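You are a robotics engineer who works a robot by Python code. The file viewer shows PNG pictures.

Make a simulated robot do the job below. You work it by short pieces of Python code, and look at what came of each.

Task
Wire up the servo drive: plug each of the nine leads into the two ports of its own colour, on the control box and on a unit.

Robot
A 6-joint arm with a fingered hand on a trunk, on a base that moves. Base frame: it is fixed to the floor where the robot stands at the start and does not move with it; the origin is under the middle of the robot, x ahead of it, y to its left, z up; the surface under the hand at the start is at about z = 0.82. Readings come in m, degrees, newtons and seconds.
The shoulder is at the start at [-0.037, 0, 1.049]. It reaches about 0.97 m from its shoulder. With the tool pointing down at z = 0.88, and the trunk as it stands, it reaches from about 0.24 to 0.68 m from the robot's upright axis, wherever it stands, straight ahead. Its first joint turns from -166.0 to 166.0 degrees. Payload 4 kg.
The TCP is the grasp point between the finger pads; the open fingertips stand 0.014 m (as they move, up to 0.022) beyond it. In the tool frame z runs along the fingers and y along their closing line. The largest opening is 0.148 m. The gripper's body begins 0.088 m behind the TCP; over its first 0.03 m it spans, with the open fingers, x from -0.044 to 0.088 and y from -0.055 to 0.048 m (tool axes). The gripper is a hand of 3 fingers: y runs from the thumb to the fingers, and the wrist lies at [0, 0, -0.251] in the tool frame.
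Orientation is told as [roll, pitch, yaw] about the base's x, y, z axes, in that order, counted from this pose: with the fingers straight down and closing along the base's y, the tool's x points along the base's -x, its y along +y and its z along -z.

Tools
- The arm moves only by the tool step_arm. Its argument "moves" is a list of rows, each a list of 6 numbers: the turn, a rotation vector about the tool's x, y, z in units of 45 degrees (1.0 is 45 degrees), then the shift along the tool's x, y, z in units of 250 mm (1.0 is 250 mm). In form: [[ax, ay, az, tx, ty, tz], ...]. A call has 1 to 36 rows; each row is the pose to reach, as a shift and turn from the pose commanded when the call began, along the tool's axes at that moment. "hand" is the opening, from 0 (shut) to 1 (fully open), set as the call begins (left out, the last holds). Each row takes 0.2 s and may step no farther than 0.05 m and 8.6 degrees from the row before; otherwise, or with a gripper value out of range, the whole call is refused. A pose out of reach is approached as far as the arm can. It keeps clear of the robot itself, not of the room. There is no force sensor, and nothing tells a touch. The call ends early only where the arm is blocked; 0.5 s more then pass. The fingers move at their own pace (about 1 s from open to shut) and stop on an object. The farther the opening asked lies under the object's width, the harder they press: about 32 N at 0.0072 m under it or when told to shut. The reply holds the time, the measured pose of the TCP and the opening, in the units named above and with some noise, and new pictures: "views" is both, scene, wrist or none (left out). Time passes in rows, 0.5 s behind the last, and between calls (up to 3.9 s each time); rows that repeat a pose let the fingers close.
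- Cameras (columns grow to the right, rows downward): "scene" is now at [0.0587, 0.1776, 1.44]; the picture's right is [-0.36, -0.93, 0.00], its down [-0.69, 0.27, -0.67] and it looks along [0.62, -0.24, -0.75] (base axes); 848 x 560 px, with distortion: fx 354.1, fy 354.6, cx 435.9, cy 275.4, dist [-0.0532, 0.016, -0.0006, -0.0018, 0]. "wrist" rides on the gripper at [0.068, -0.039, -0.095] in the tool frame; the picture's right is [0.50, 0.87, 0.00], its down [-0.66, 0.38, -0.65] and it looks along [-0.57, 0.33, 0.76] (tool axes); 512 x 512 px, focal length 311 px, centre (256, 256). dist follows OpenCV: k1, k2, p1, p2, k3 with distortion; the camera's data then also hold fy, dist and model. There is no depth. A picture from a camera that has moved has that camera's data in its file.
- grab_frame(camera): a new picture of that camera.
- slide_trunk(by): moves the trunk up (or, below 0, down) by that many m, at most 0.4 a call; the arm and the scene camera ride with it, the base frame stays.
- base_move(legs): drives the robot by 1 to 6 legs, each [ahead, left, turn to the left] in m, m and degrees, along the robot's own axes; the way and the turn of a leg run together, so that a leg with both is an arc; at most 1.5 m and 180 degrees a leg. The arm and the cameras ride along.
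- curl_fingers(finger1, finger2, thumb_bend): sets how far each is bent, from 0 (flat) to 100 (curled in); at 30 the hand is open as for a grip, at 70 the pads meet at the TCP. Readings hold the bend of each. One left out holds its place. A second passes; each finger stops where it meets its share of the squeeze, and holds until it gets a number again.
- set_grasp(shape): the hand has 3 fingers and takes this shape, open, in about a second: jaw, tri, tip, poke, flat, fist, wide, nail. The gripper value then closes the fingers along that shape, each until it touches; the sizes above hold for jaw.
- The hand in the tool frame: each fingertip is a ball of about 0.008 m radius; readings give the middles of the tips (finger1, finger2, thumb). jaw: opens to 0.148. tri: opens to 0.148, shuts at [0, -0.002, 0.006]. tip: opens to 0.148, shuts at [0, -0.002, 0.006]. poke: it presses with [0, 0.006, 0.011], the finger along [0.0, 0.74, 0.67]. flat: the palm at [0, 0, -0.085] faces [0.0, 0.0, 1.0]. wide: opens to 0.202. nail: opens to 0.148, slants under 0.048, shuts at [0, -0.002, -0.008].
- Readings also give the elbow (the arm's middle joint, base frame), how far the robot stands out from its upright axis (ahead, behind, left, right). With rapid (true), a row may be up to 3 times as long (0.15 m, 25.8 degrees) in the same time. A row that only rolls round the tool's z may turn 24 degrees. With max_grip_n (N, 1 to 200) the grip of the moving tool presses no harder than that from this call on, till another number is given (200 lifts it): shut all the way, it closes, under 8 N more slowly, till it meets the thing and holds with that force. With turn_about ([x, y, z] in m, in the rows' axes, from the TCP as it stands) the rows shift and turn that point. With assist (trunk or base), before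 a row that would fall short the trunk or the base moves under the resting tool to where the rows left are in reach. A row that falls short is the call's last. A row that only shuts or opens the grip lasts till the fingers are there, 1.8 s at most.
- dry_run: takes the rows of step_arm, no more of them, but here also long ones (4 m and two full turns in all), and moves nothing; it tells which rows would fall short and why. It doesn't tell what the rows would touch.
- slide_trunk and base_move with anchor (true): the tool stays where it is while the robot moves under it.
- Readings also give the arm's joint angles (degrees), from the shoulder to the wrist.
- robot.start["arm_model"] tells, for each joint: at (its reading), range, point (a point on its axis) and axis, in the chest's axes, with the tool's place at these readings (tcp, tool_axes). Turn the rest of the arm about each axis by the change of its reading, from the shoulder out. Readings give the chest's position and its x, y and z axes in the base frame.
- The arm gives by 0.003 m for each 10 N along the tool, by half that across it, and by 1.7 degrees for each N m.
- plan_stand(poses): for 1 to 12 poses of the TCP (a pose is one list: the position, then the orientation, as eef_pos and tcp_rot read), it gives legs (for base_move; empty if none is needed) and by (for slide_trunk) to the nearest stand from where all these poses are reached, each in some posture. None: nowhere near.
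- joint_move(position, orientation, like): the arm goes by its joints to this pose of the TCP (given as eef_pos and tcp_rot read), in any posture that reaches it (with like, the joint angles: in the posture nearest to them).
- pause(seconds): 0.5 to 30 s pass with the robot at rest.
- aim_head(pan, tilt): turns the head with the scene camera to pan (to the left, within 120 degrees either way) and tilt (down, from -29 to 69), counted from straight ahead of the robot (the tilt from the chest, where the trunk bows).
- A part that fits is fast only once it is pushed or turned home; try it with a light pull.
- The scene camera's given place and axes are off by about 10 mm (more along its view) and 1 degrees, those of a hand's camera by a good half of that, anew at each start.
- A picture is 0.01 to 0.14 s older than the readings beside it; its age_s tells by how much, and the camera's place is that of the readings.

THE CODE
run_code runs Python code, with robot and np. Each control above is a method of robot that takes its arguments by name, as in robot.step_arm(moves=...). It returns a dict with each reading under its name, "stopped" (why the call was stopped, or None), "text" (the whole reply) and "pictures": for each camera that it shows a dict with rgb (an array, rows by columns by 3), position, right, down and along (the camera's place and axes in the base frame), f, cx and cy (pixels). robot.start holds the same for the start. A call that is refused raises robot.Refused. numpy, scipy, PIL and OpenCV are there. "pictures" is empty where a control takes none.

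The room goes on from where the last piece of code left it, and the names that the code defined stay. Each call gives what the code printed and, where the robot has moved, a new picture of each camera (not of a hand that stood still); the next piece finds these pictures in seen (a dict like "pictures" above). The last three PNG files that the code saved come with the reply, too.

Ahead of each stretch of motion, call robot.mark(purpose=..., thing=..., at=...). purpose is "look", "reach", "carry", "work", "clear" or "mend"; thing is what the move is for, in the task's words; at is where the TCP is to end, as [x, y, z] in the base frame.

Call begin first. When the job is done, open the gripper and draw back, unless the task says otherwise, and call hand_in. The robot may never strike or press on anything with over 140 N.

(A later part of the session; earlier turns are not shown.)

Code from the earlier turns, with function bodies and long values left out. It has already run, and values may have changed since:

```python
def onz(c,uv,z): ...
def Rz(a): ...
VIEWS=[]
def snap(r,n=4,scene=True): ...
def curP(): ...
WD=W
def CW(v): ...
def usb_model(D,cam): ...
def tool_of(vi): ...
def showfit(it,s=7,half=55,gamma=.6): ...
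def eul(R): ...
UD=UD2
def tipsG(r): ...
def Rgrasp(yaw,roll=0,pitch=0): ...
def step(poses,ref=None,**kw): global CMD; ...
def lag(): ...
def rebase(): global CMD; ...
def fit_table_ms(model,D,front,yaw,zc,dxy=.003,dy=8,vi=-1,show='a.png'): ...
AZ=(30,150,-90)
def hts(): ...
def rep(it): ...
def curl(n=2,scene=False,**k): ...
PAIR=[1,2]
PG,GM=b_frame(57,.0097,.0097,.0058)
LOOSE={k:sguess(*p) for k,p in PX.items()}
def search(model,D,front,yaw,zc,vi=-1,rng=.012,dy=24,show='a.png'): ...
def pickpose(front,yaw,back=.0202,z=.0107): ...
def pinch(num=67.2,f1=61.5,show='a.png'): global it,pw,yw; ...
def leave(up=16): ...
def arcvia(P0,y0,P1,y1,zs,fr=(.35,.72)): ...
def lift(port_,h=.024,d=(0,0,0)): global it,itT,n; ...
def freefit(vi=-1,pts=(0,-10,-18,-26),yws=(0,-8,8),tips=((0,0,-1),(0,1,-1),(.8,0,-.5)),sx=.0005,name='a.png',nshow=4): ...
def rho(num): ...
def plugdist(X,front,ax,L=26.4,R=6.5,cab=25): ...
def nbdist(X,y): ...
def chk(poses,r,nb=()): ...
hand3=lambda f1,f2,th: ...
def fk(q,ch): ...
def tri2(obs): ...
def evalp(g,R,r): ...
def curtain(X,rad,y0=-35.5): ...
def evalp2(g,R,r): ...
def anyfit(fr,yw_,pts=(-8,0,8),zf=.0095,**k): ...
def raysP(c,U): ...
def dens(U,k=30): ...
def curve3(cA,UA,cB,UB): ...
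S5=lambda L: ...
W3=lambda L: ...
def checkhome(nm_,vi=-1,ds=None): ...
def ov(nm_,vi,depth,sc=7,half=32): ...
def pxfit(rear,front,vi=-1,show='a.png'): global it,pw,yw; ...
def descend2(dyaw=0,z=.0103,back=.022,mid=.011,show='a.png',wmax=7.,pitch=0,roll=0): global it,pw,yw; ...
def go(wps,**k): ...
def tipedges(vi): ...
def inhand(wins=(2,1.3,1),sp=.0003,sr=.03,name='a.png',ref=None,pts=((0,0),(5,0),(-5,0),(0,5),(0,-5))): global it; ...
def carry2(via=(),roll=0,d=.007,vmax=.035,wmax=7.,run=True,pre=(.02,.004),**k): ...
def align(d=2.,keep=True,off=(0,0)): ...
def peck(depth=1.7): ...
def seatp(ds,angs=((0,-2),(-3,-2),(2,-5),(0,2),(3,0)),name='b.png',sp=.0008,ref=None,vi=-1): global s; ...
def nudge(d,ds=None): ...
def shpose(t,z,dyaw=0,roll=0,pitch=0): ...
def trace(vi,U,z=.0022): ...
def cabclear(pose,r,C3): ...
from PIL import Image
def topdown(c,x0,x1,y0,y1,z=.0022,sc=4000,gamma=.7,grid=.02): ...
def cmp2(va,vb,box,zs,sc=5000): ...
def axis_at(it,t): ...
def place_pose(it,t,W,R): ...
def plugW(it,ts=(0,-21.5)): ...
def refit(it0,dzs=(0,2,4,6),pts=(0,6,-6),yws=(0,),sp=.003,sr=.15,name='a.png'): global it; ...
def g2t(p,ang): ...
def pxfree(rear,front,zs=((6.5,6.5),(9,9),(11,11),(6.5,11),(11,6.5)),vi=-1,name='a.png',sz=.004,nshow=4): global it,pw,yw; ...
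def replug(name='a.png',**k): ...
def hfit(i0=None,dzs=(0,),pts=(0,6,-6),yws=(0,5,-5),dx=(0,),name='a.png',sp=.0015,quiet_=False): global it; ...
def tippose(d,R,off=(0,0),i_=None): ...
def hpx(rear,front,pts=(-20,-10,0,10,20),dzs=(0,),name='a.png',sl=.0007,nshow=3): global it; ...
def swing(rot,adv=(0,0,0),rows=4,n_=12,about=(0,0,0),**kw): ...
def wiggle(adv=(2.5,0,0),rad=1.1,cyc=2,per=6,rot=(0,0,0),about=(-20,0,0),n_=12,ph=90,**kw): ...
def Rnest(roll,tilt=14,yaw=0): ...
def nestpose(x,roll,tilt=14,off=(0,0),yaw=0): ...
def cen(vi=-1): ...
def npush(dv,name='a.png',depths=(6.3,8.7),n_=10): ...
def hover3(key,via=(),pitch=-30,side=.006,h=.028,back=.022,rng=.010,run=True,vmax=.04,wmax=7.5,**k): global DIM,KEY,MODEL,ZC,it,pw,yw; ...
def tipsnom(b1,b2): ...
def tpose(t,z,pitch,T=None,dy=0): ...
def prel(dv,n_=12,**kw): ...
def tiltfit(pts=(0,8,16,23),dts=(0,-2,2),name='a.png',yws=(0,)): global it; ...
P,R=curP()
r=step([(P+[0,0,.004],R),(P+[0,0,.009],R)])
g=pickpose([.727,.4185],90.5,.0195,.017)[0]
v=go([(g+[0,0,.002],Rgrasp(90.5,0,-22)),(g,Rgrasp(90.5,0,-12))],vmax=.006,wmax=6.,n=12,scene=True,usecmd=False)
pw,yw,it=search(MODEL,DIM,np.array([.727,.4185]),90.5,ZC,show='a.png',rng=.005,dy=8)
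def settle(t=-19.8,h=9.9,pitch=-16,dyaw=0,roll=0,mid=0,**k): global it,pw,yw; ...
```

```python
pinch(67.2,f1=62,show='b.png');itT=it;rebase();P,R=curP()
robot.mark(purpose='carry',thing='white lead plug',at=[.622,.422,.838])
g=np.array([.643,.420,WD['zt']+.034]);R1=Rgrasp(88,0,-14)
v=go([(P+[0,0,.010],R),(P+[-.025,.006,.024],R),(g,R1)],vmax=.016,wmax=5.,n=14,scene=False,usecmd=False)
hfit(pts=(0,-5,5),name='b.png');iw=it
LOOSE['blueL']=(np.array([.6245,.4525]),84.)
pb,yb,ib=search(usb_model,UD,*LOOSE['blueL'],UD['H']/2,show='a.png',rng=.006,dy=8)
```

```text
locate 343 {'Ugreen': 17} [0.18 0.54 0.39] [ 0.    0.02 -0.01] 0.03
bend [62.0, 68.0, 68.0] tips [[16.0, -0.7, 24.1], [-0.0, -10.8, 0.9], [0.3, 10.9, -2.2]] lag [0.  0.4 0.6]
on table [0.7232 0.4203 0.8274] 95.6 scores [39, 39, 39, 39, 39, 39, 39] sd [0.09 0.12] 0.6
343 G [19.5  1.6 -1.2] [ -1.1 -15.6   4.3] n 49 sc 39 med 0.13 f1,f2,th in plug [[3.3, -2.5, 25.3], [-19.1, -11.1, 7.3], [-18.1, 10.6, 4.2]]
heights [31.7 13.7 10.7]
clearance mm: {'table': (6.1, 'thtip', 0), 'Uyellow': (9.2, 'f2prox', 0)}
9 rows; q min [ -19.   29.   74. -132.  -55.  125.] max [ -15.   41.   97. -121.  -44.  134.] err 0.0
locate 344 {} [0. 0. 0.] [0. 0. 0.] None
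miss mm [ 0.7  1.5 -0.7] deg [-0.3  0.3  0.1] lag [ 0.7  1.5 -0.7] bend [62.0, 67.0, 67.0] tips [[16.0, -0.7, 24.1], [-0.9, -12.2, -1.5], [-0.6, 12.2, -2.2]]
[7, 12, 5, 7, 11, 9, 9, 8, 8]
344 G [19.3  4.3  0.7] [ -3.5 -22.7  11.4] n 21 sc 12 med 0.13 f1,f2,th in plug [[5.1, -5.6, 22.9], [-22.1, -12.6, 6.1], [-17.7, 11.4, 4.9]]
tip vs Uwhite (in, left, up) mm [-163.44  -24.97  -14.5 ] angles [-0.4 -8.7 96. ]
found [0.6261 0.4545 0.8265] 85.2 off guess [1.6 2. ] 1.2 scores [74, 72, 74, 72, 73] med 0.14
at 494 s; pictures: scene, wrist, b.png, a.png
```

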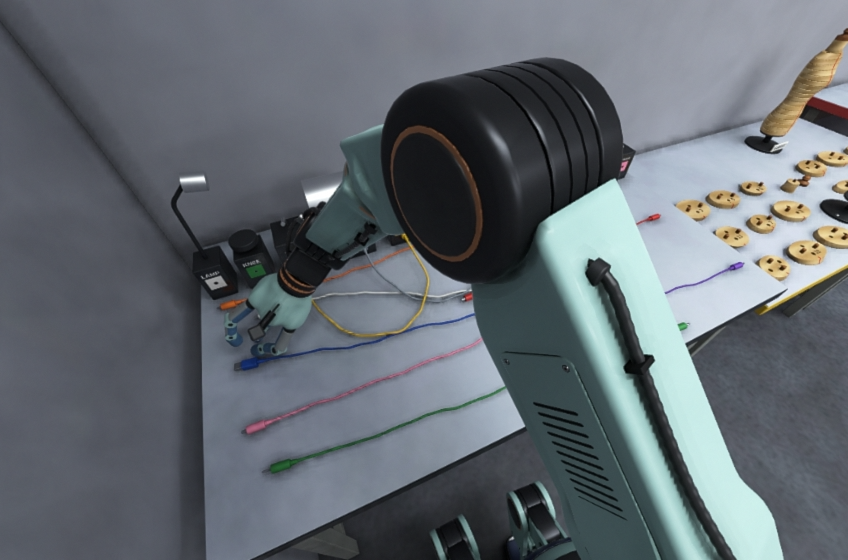

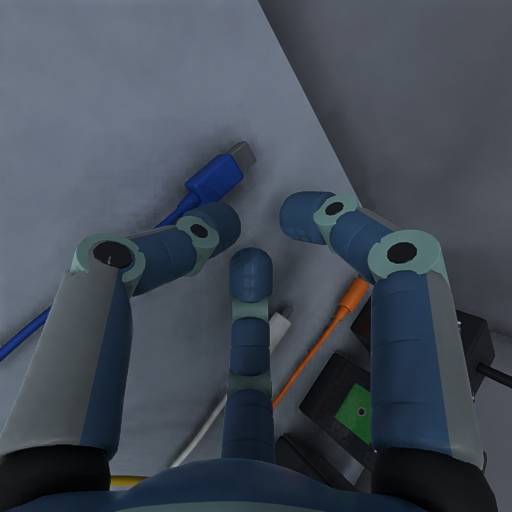

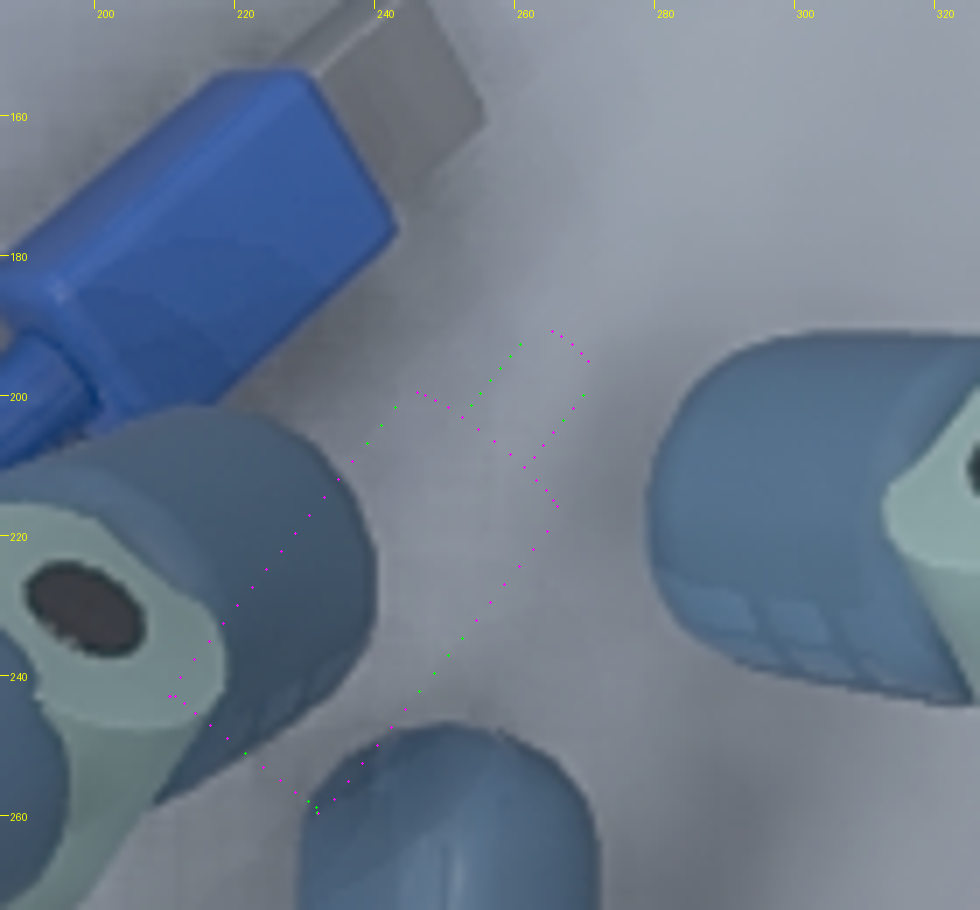

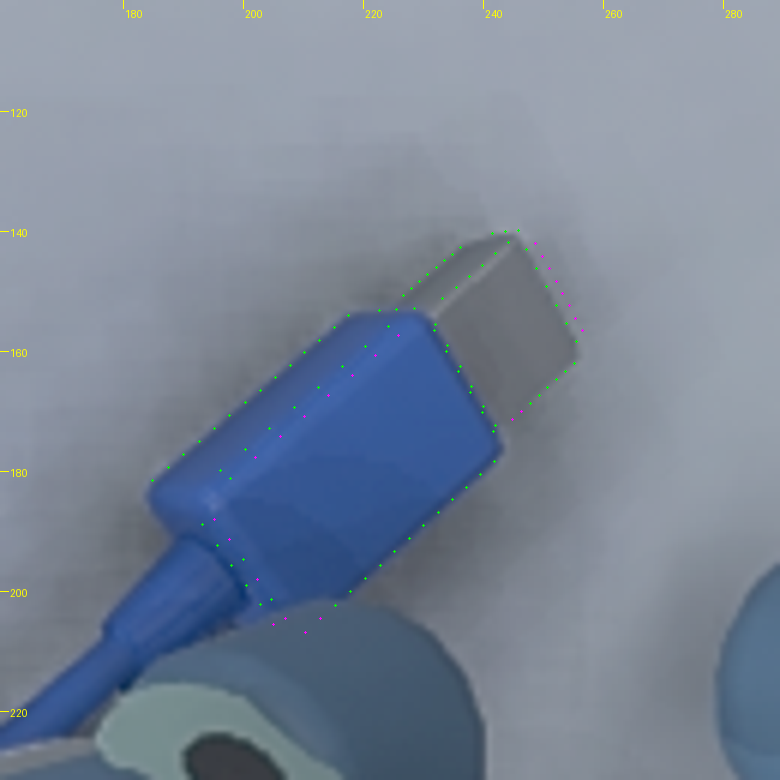

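```python
Image.fromarray(VIEWS[-1]['w']['rgb'].astype('u1')).resize((1024,1024),Image.BICUBIC).save('a.png')
s=robot.grab_frame(camera='scene')['pictures']['scene'];Image.fromarray(s['rgb']).resize((1696,1120),Image.BICUBIC).save('b.png')
```

```text
at 494 s; pictures: a.png, b.png
```

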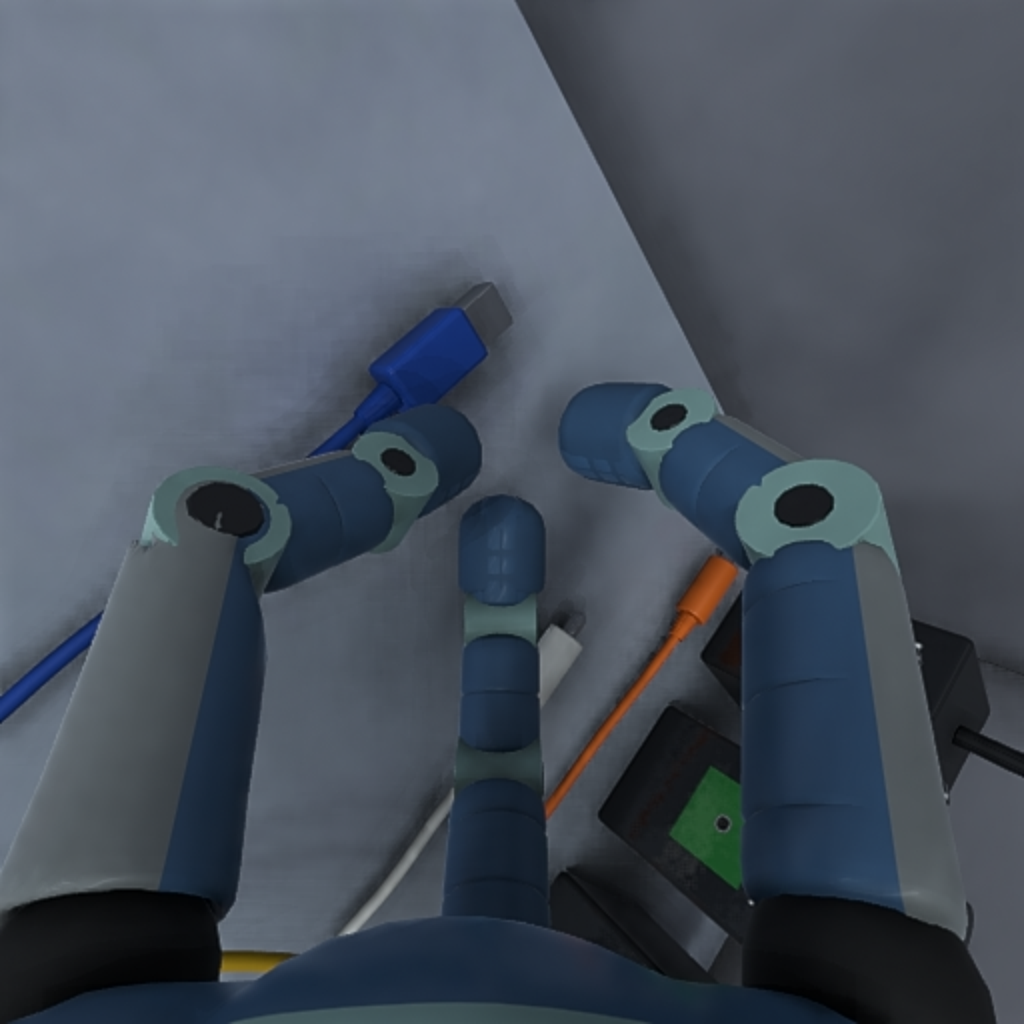

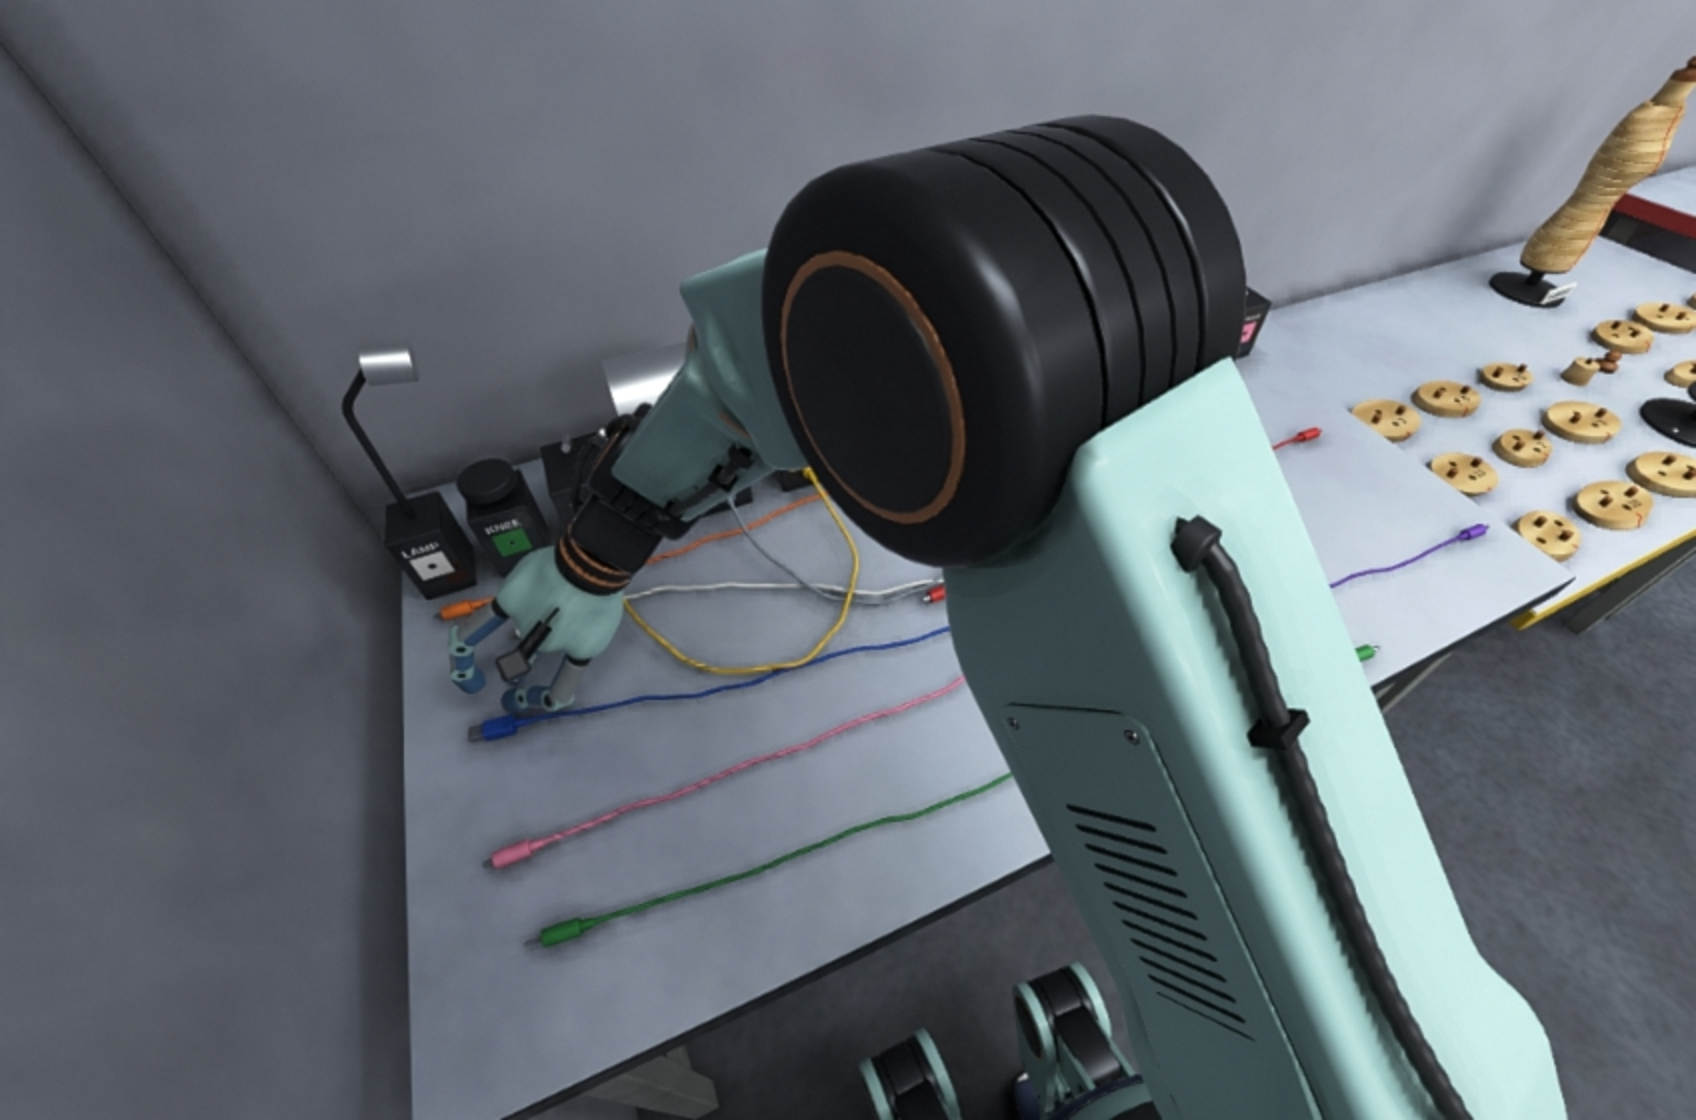

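```python
c=CW(VIEWS[-1]);a=onz(c,np.array([[281,320],[225,398],[200,432]],float),WD['zt']+.0065);print(a)
pw,yw,it=search(MODEL,DIM,a[0][:2],92,ZC,show='a.png',rng=.006,dy=12)
topdown(c,.60,.80,.30,.52,z=.0045).save('b.png')
print(curP()[0],eul(curP()[1]@GM.T),VIEWS[-1]['r'].keys())
print(AZ)
```

```text
[[0.7246 0.4177 0.8275]
 [0.7271 0.3582 0.8275]
 [0.7277 0.3345 0.8275]]
found [0.7246 0.4202 0.8275] 93.1 off guess [0.  2.4] 1.1 scores [42, 42, 42, 42, 42] med 0.11
[0.6436 0.4215 0.8543] [ 0.3 14.3 88.1] dict_keys(['stopped', 'clock', 'eef_pos', 'tcp_rot', 'finger_gap', 'shape', 'bend', 'fingertips', 'joint angles', 'elbow', "joints allow a turn about the tool's z of", 'trunk travel left (down, up)', 'robot x, y, heading', 'stands out', 'chest position', 'chest axes', 'head pan, tilt'])
(30, 150, -90)
at 494 s; pictures: a.png, b.png
```

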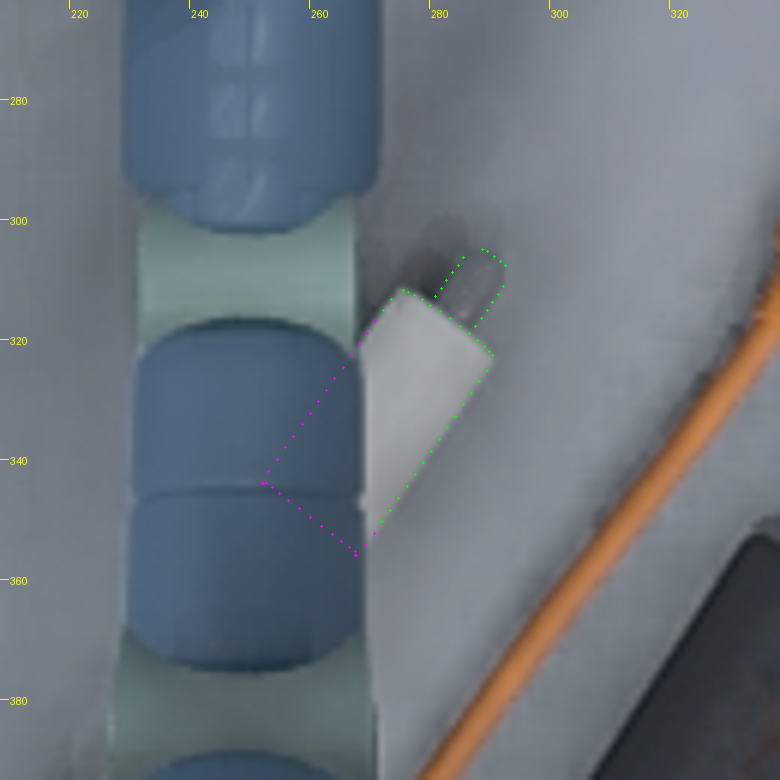

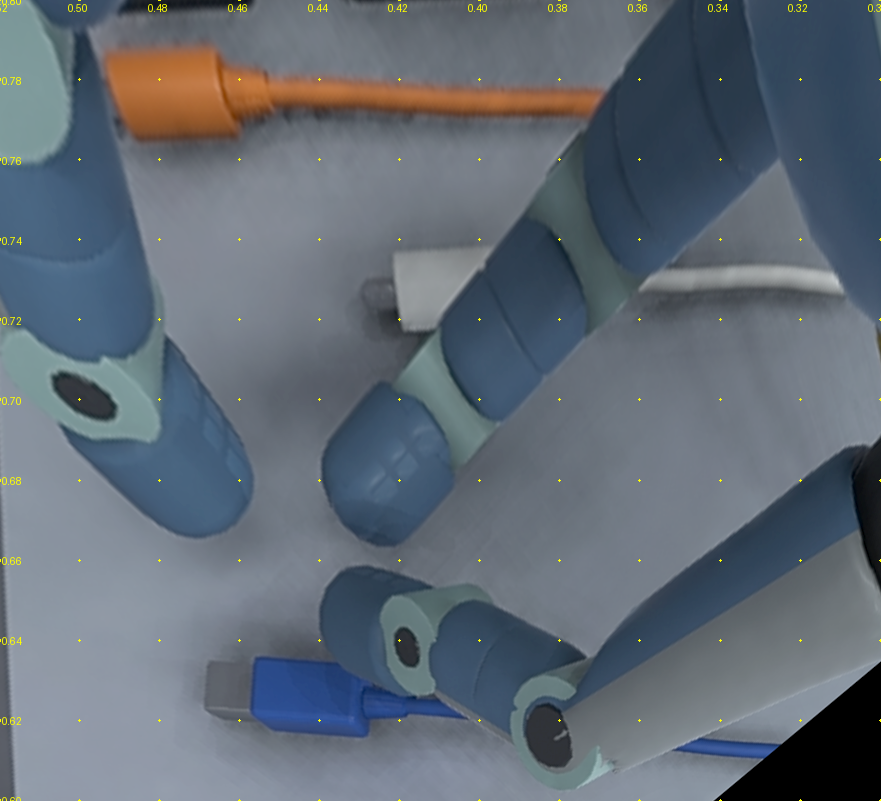

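```python
for i in range(3):
    r=robot.grab_frame(camera='wrist');print({k:r[k] for k in r if k in('fingertips','bend','eef_pos')})
for vi in range(334,345):
    r=VIEWS[vi]['r'];tp,tR=tool_of(vi);print(vi,r['bend'],tipsG(r).tolist(),((tp+np.array(r['fingertips'])@tR.T)[:,2]*1000-821).round(1),eul(tR@GM.T))
```

```text
{}
{}
{}
334 [64.0, 64.0, 64.0] [[13.3, -1.1, 19.4], [-2.5, -16.9, -3.5], [-2.8, 16.7, -3.3]] [20.4 10.8 11. ] [-0.1 35.2 91. ]
335 [64.0, 64.0, 64.0] [[13.3, -1.1, 19.4], [-2.5, -16.9, -3.5], [-2.8, 16.7, -3.3]] [19.4  9.9 10.1] [-0.2 35.3 91. ]
336 [64.0, 64.0, 63.0] [[13.3, -1.1, 19.4], [-2.5, -16.9, -3.5], [-2.8, 16.7, -3.3]] [18.7  9.1  9.4] [-0.  35.2 91.1]
337 [64.0, 64.0, 67.0] [[13.0, 1.3, 19.4], [-1.9, -16.1, -3.8], [-0.3, 13.9, -2.1]] [19.6  9.2  9.6] [-0.1 35.1 90.9]
338 [64.0, 64.0, 65.0] [[12.7, -0.1, 19.8], [-1.9, -16.1, -3.8], [-2.1, 15.6, -3.5]] [20.2  9.4  9.8] [-0.1 35.3 91.1]
339 [64.0, 63.0, 63.0] [[12.7, -0.1, 19.8], [-2.7, -17.7, -4.9], [-2.7, 17.4, -4.4]] [25.5 14.3 14.7] [-0.1 35.3 91. ]
340 [62.0, 65.0, 65.0] [[15.5, 0.4, 23.4], [-1.8, -15.4, -3.1], [-1.3, 14.5, -2.8]] [27.2 15.6 15.5] [-0.1 35.2 91. ]
341 [62.0, 65.0, 65.0] [[16.0, -0.7, 24.1], [-1.8, -15.4, -3.1], [-1.3, 14.5, -2.8]] [36.1 13.2 13.4] [-0.1 11.9 90.5]
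342 [62.0, 65.0, 65.0] [[16.0, -0.7, 24.1], [-1.8, -15.4, -3.1], [-1.3, 14.5, -2.8]] [31.7 10.4 10.5] [-0.  15.8 91.5]
343 [62.0, 68.0, 68.0] [[16.0, -0.7, 24.1], [-0.0, -10.8, 0.9], [0.3, 10.9, -2.2]] [31.7 13.7 10.7] [-0.  15.8 91.5]
344 [62.0, 67.0, 67.0] [[16.0, -0.7, 24.1], [-0.9, -12.2, -1.5], [-0.6, 12.2, -2.2]] [52.7 32.  31.4] [ 0.3 14.3 88.1]
at 494 s; pictures: none, as the robot has not moved
```

```python
LOOSE['whiteL']=(pw[:2].copy(),yw)
robot.mark(purpose='mend',thing='white lead plug',at=[float(x) for x in pickpose(pw,yw)[0]])
curl(finger1=62,finger2=64.4,thumb_bend=64.4)
rebase();R=Rgrasp(yw,0,-22);g=pickpose(pw,yw,.0165,.024)[0]
P=curP()[0]
v=go([((P+g)/2+[0,0,.006],Rgrasp(91,0,-19)),(g+[0,0,.005],R),(g,R)],vmax=.02,n=10,scene=False)
pw,yw,it=search(MODEL,DIM,pw[:2],yw,ZC,show='a.png',rng=.004,dy=8);rep(it);print(hts())
```

```text
locate 345 {} [0. 0. 0.] [0. 0. 0.] None
bend [62.0, 64.0, 64.0] tips [[16.0, -0.7, 24.1], [-1.8, -16.7, -4.0], [-2.2, 16.8, -3.7]] lag [ 0.9  1.5 -0.8]
clearance mm: {}
7 rows; q min [ -19.   30.   71. -142.  -56.  127.] max [ -17.   41.   95. -123.  -44.  142.] err 0.0
locate 346 {'Ugreen': 32} [-0.97  0.77 -0.81] [ 0.05 -0.01 -0.  ] 0.05
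miss mm [0.1 0.4 0.7] deg [ 0.3 -0.2 -0.2] lag [0.1 0.4 0.7] bend [62.0, 64.0, 64.0] tips [[14.8, 0.1, 23.6], [-1.8, -16.7, -4.0], [-2.2, 16.8, -3.7]]
found [0.7241 0.42   0.8275] 93.0 off guess [-0.5 -0.2] -0.1 scores [33, 44, 44, 44, 34] med 0.15
346 G [ 21.6   0.7 -10.9] [  0.2 -21.7   0. ] n 54 sc 44 med 0.15 f1,f2,th in plug [[6.5, -0.5, 34.6], [-19.2, -17.4, 15.2], [-19.4, 16.1, 15.5]]
[41.2 21.6 22. ]
at 497 s; pictures: scene, wrist, a.png
```

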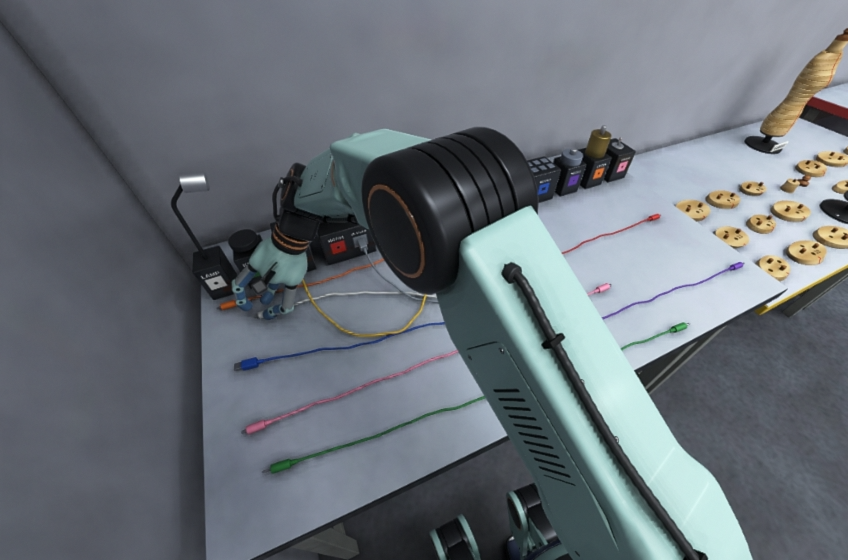

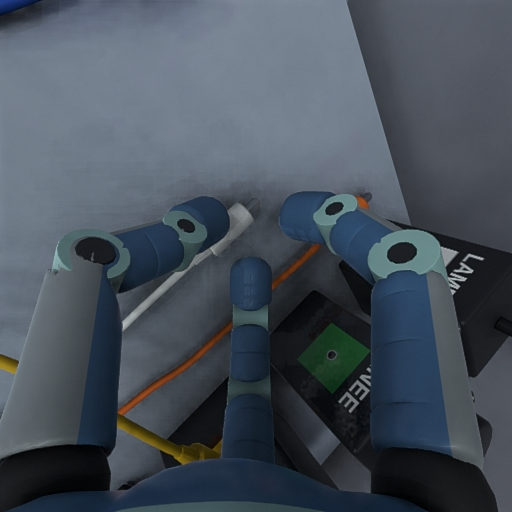

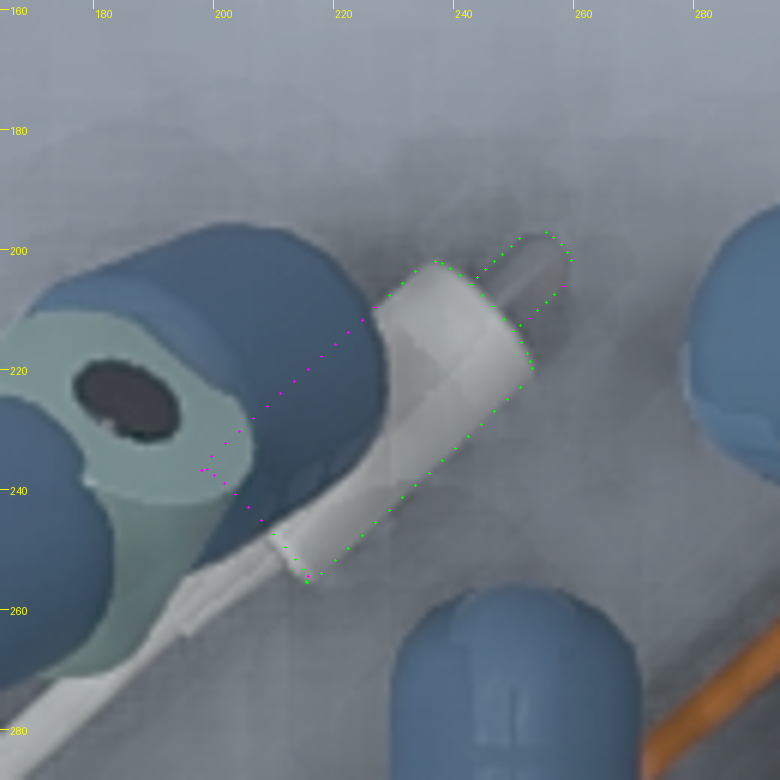

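```python
settle(t=-19.3,h=9.8,pitch=-22,mid=.003)
showfit(it,s=6,half=65).save('a.png')
```

```text
clearance mm: {'table': (1.6, 'f2tip', 4)}
5 rows; q min [ -17.   41.   71. -141.  -55.  141.] max [ -17.   42.   71. -141.  -54.  141.] err 0.0
locate 347 {'Ugreen': 21, 'Uwhite': 3} [-0.73 -0.13 -1.3 ] [ 0.03 -0.03  0.01] 0.04
miss mm [-1.  -1.9 -0.5] deg [-0.2  0.1 -0.2] lag [-1.  -1.9 -0.5] bend [62.0, 64.0, 64.0] tips [[14.8, 0.1, 23.6], [-1.8, -16.7, -4.0], [-2.2, 16.8, -3.7]]
on table [0.7242 0.4203 0.8275] 92.6 scores [56, 56, 56, 56, 56, 56, 56] sd [0.08 0.11] 0.3
347 G [19.1 -1.1  1.6] [ -0.  -22.2  -0.2] n 70 sc 56 med 0.15 f1,f2,th in plug [[4.3, 1.2, 22.0], [-21.4, -15.7, 2.7], [-21.8, 17.8, 3.1]]
heights [28.5  9.1  9.6]
at 498 s; pictures: scene, wrist, a.png
```

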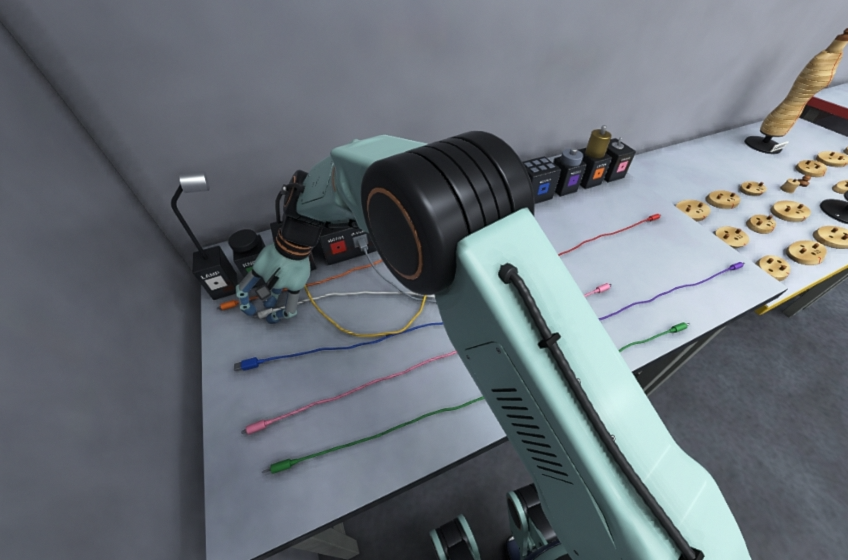

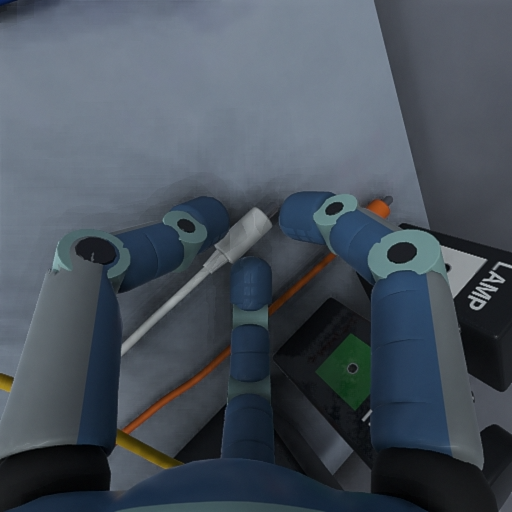

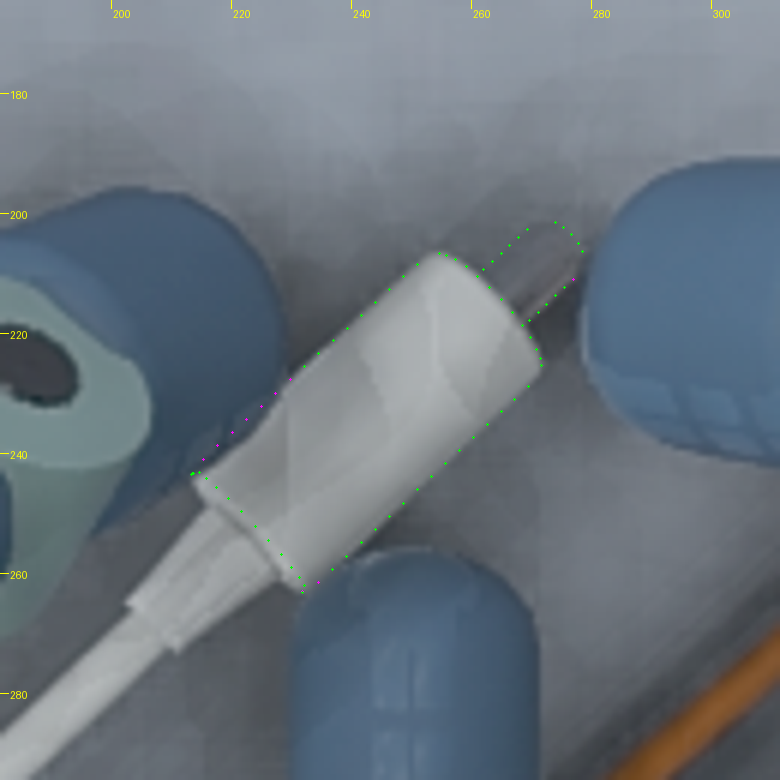

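```python
prel([(1,-.5,.5),(2.0,-1.0,.4)])
pw,yw,it=fit_table_ms(MODEL,DIM,pw[:2],yw,ZC,dxy=.0015,dy=4);rep(it)
```

```text
moved [ 2.1 -0.4  1.8] asked [ 2.  -1.   0.4] h [30.3 10.9 11.4]
on table [0.7238 0.4202 0.8275] 93.1 scores [51, 51, 51, 51, 51, 51, 51] sd [0.08 0.11] 0.4
348 G [17.8 -0.2 -0.9] [ -0.1 -22.1   0.2] n 65 sc 51 med 0.17 f1,f2,th in plug [[6.5, 0.2, 23.8], [-19.3, -16.5, 4.4], [-19.5, 17.0, 4.9]]
at 499 s; pictures: scene, wrist, a.png
```

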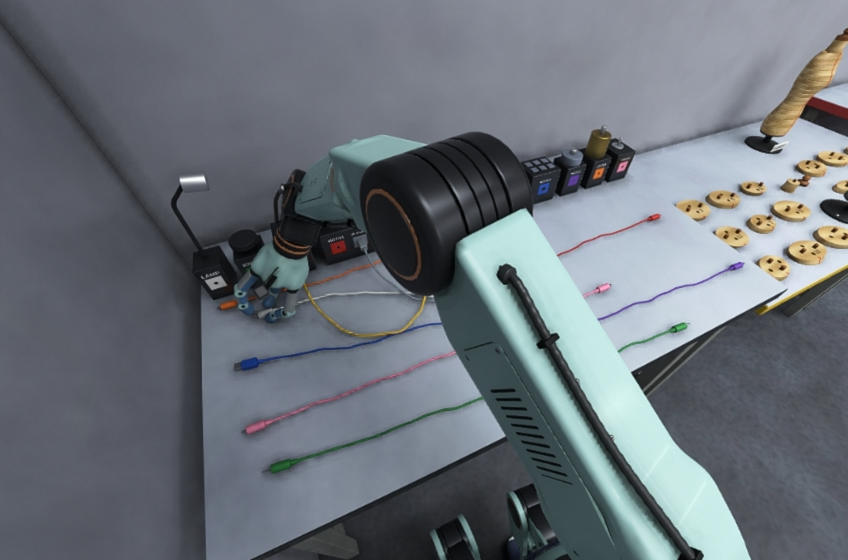

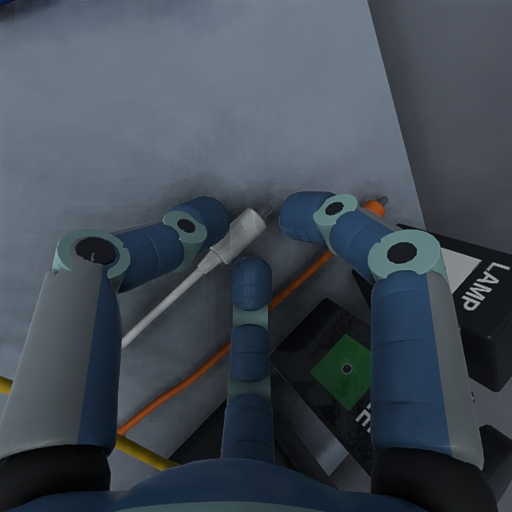

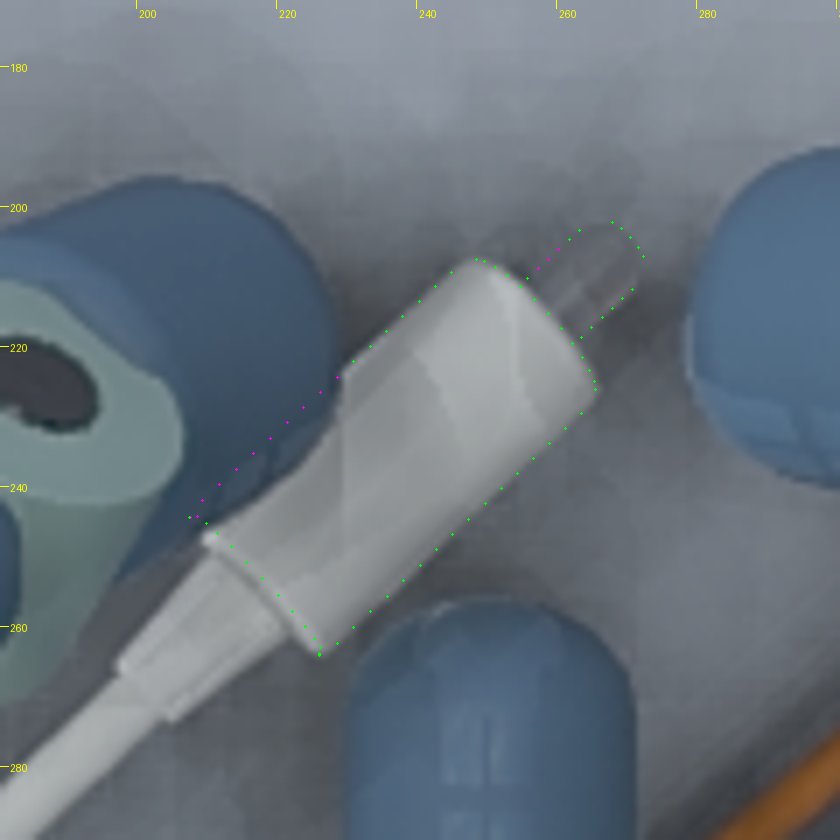

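```python
curl(finger1=62,finger2=65.4,thumb_bend=65.5,n=4);print(hts())
prel([(0,0,-1.2),(0,0,-2.4)])
pw,yw,it=fit_table_ms(MODEL,DIM,pw[:2],yw,ZC,dxy=.0015,dy=4);rep(it);print(lag())
```

```text
locate 349 {'Ugreen': 23, 'Uwhite': 1} [-0.41  1.37 -0.95] [ 0.04 -0.   -0.03] 0.02
bend [62.0, 65.0, 65.0] tips [[14.8, 0.1, 23.6], [-1.8, -15.9, -3.0], [-2.0, 15.3, -2.8]] lag [-1.5 -1.9  1.1]
[30.5 12.  12.3]
moved [-0.8 -0.  -2.3] asked [ 0.   0.  -2.4] h [28.1  9.7  9.9]
on table [0.7239 0.42   0.8275] 92.7 scores [47, 47, 47, 47, 47, 47, 47] sd [0.09 0.11] 0.4
350 G [17.5 -0.2  1.5] [  0.2 -22.1  -0.3] n 60 sc 47 med 0.17 f1,f2,th in plug [[5.8, 0.4, 21.5], [-19.5, -15.8, 3.2], [-19.7, 15.4, 3.4]]
[-1.5 -2.7  1.1]
at 500 s; pictures: scene, wrist, a.png
```

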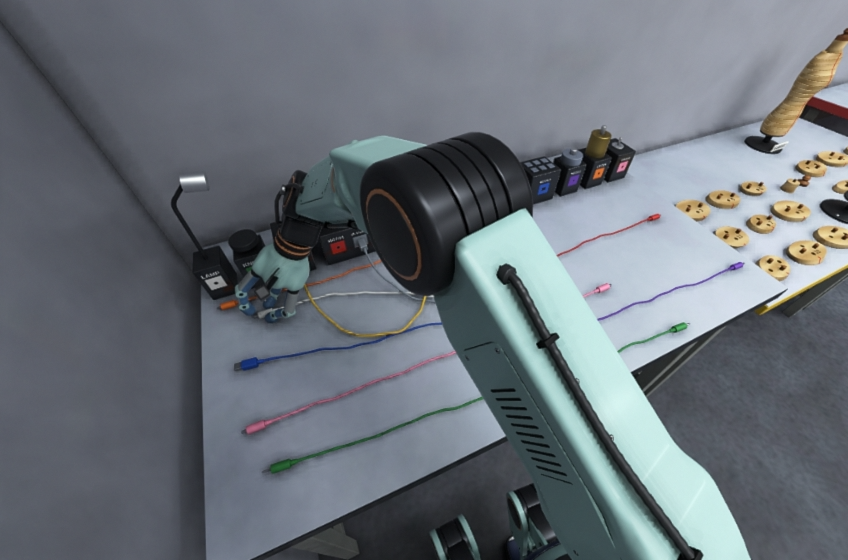

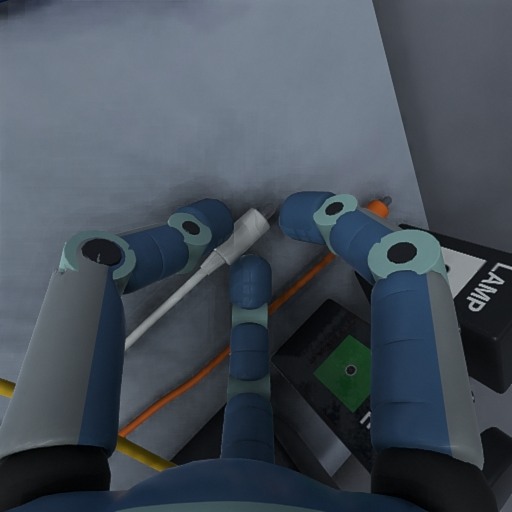

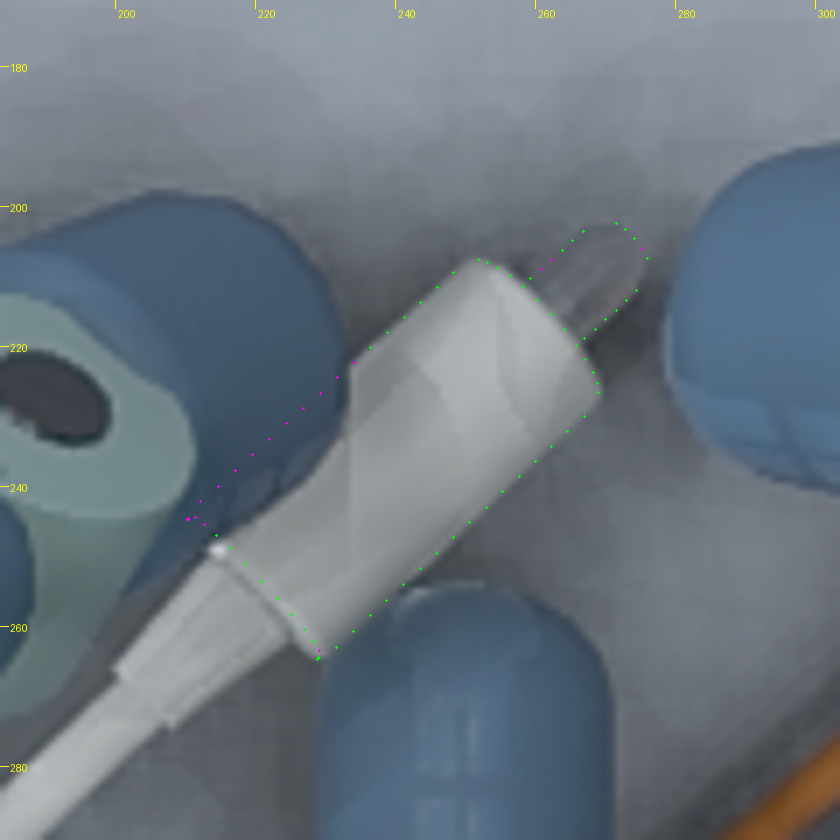

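```python
pinch(67.2,62)
```

```text
locate 351 {'Ugreen': 21, 'Uwhite': 3} [ 0.16  0.08 -0.29] [ 0.01 -0.    0.01] 0.03
bend [62.0, 68.0, 67.0] tips [[14.8, 0.1, 23.6], [-1.3, -11.7, -0.4], [-0.6, 12.5, -1.2]] lag [-1.6 -2.7  1.1]
on table [0.7244 0.4211 0.8275] 92.1 scores [43, 43, 43, 43, 43, 43, 43] sd [0.08 0.12] 0.5
351 G [18.5 -0.9  1.8] [  0.4 -22.1  -0.9] n 50 sc 43 med 0.16 f1,f2,th in plug [[4.8, 1.1, 21.6], [-19.0, -11.1, 5.4], [-19.0, 13.1, 4.4]]
heights [28.1 11.9 10.9]
at 501 s; pictures: scene, wrist, a.png
```

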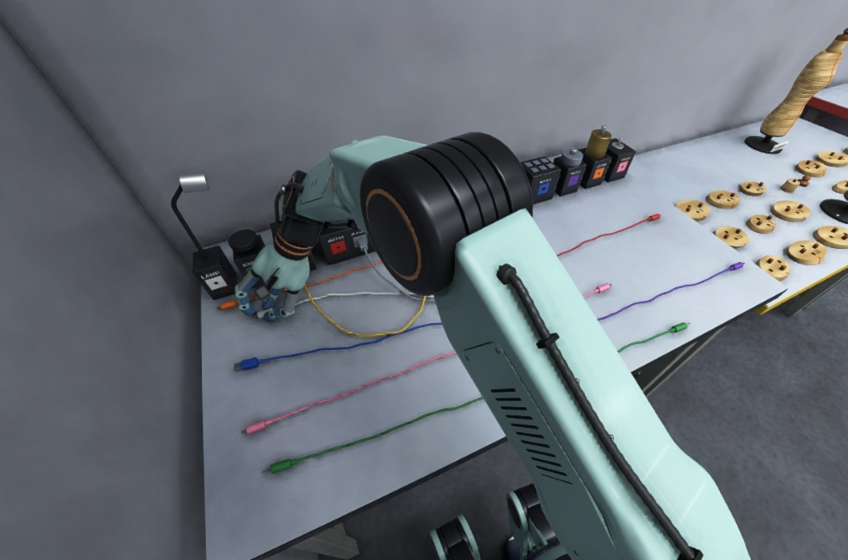

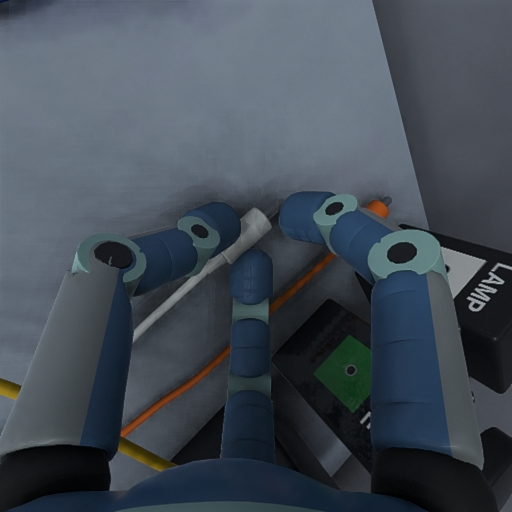

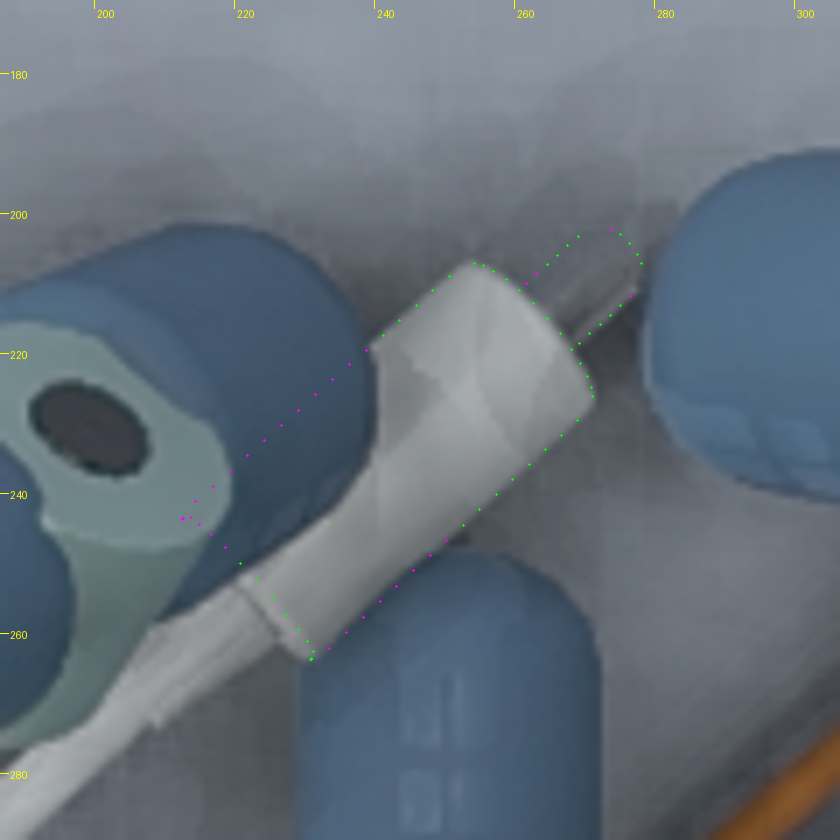

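```python
prel([(0,0,-1.2),(0,0,-2.4)])
pw,yw,it=fit_table_ms(MODEL,DIM,pw[:2],yw,ZC,dxy=.0015,dy=4);rep(it);print(lag(),VIEWS[-1]['r']['bend'],tipsG(VIEWS[-1]['r']).tolist())
```

```text
moved [ 0.6 -0.7 -1.7] asked [ 0.   0.  -2.4] h [26.5 10.3  9.8]
on table [0.7244 0.421  0.8275] 93.0 scores [40, 39, 39, 40, 39, 39, 39] sd [0.08 0.12] 0.5
352 G [17.2 -0.1  3.1] [ -0.  -22.2   0.1] n 49 sc 40 med 0.15 f1,f2,th in plug [[5.5, 0.2, 19.9], [-18.5, -11.6, 3.8], [-19.4, 11.6, 3.3]]
[-0.8 -2.1  1.9] [62.0, 68.0, 66.0] [[14.8, 0.1, 23.6], [-1.3, -11.7, -0.4], [-2.0, 11.4, -1.2]]
at 502 s; pictures: scene, wrist, a.png
```

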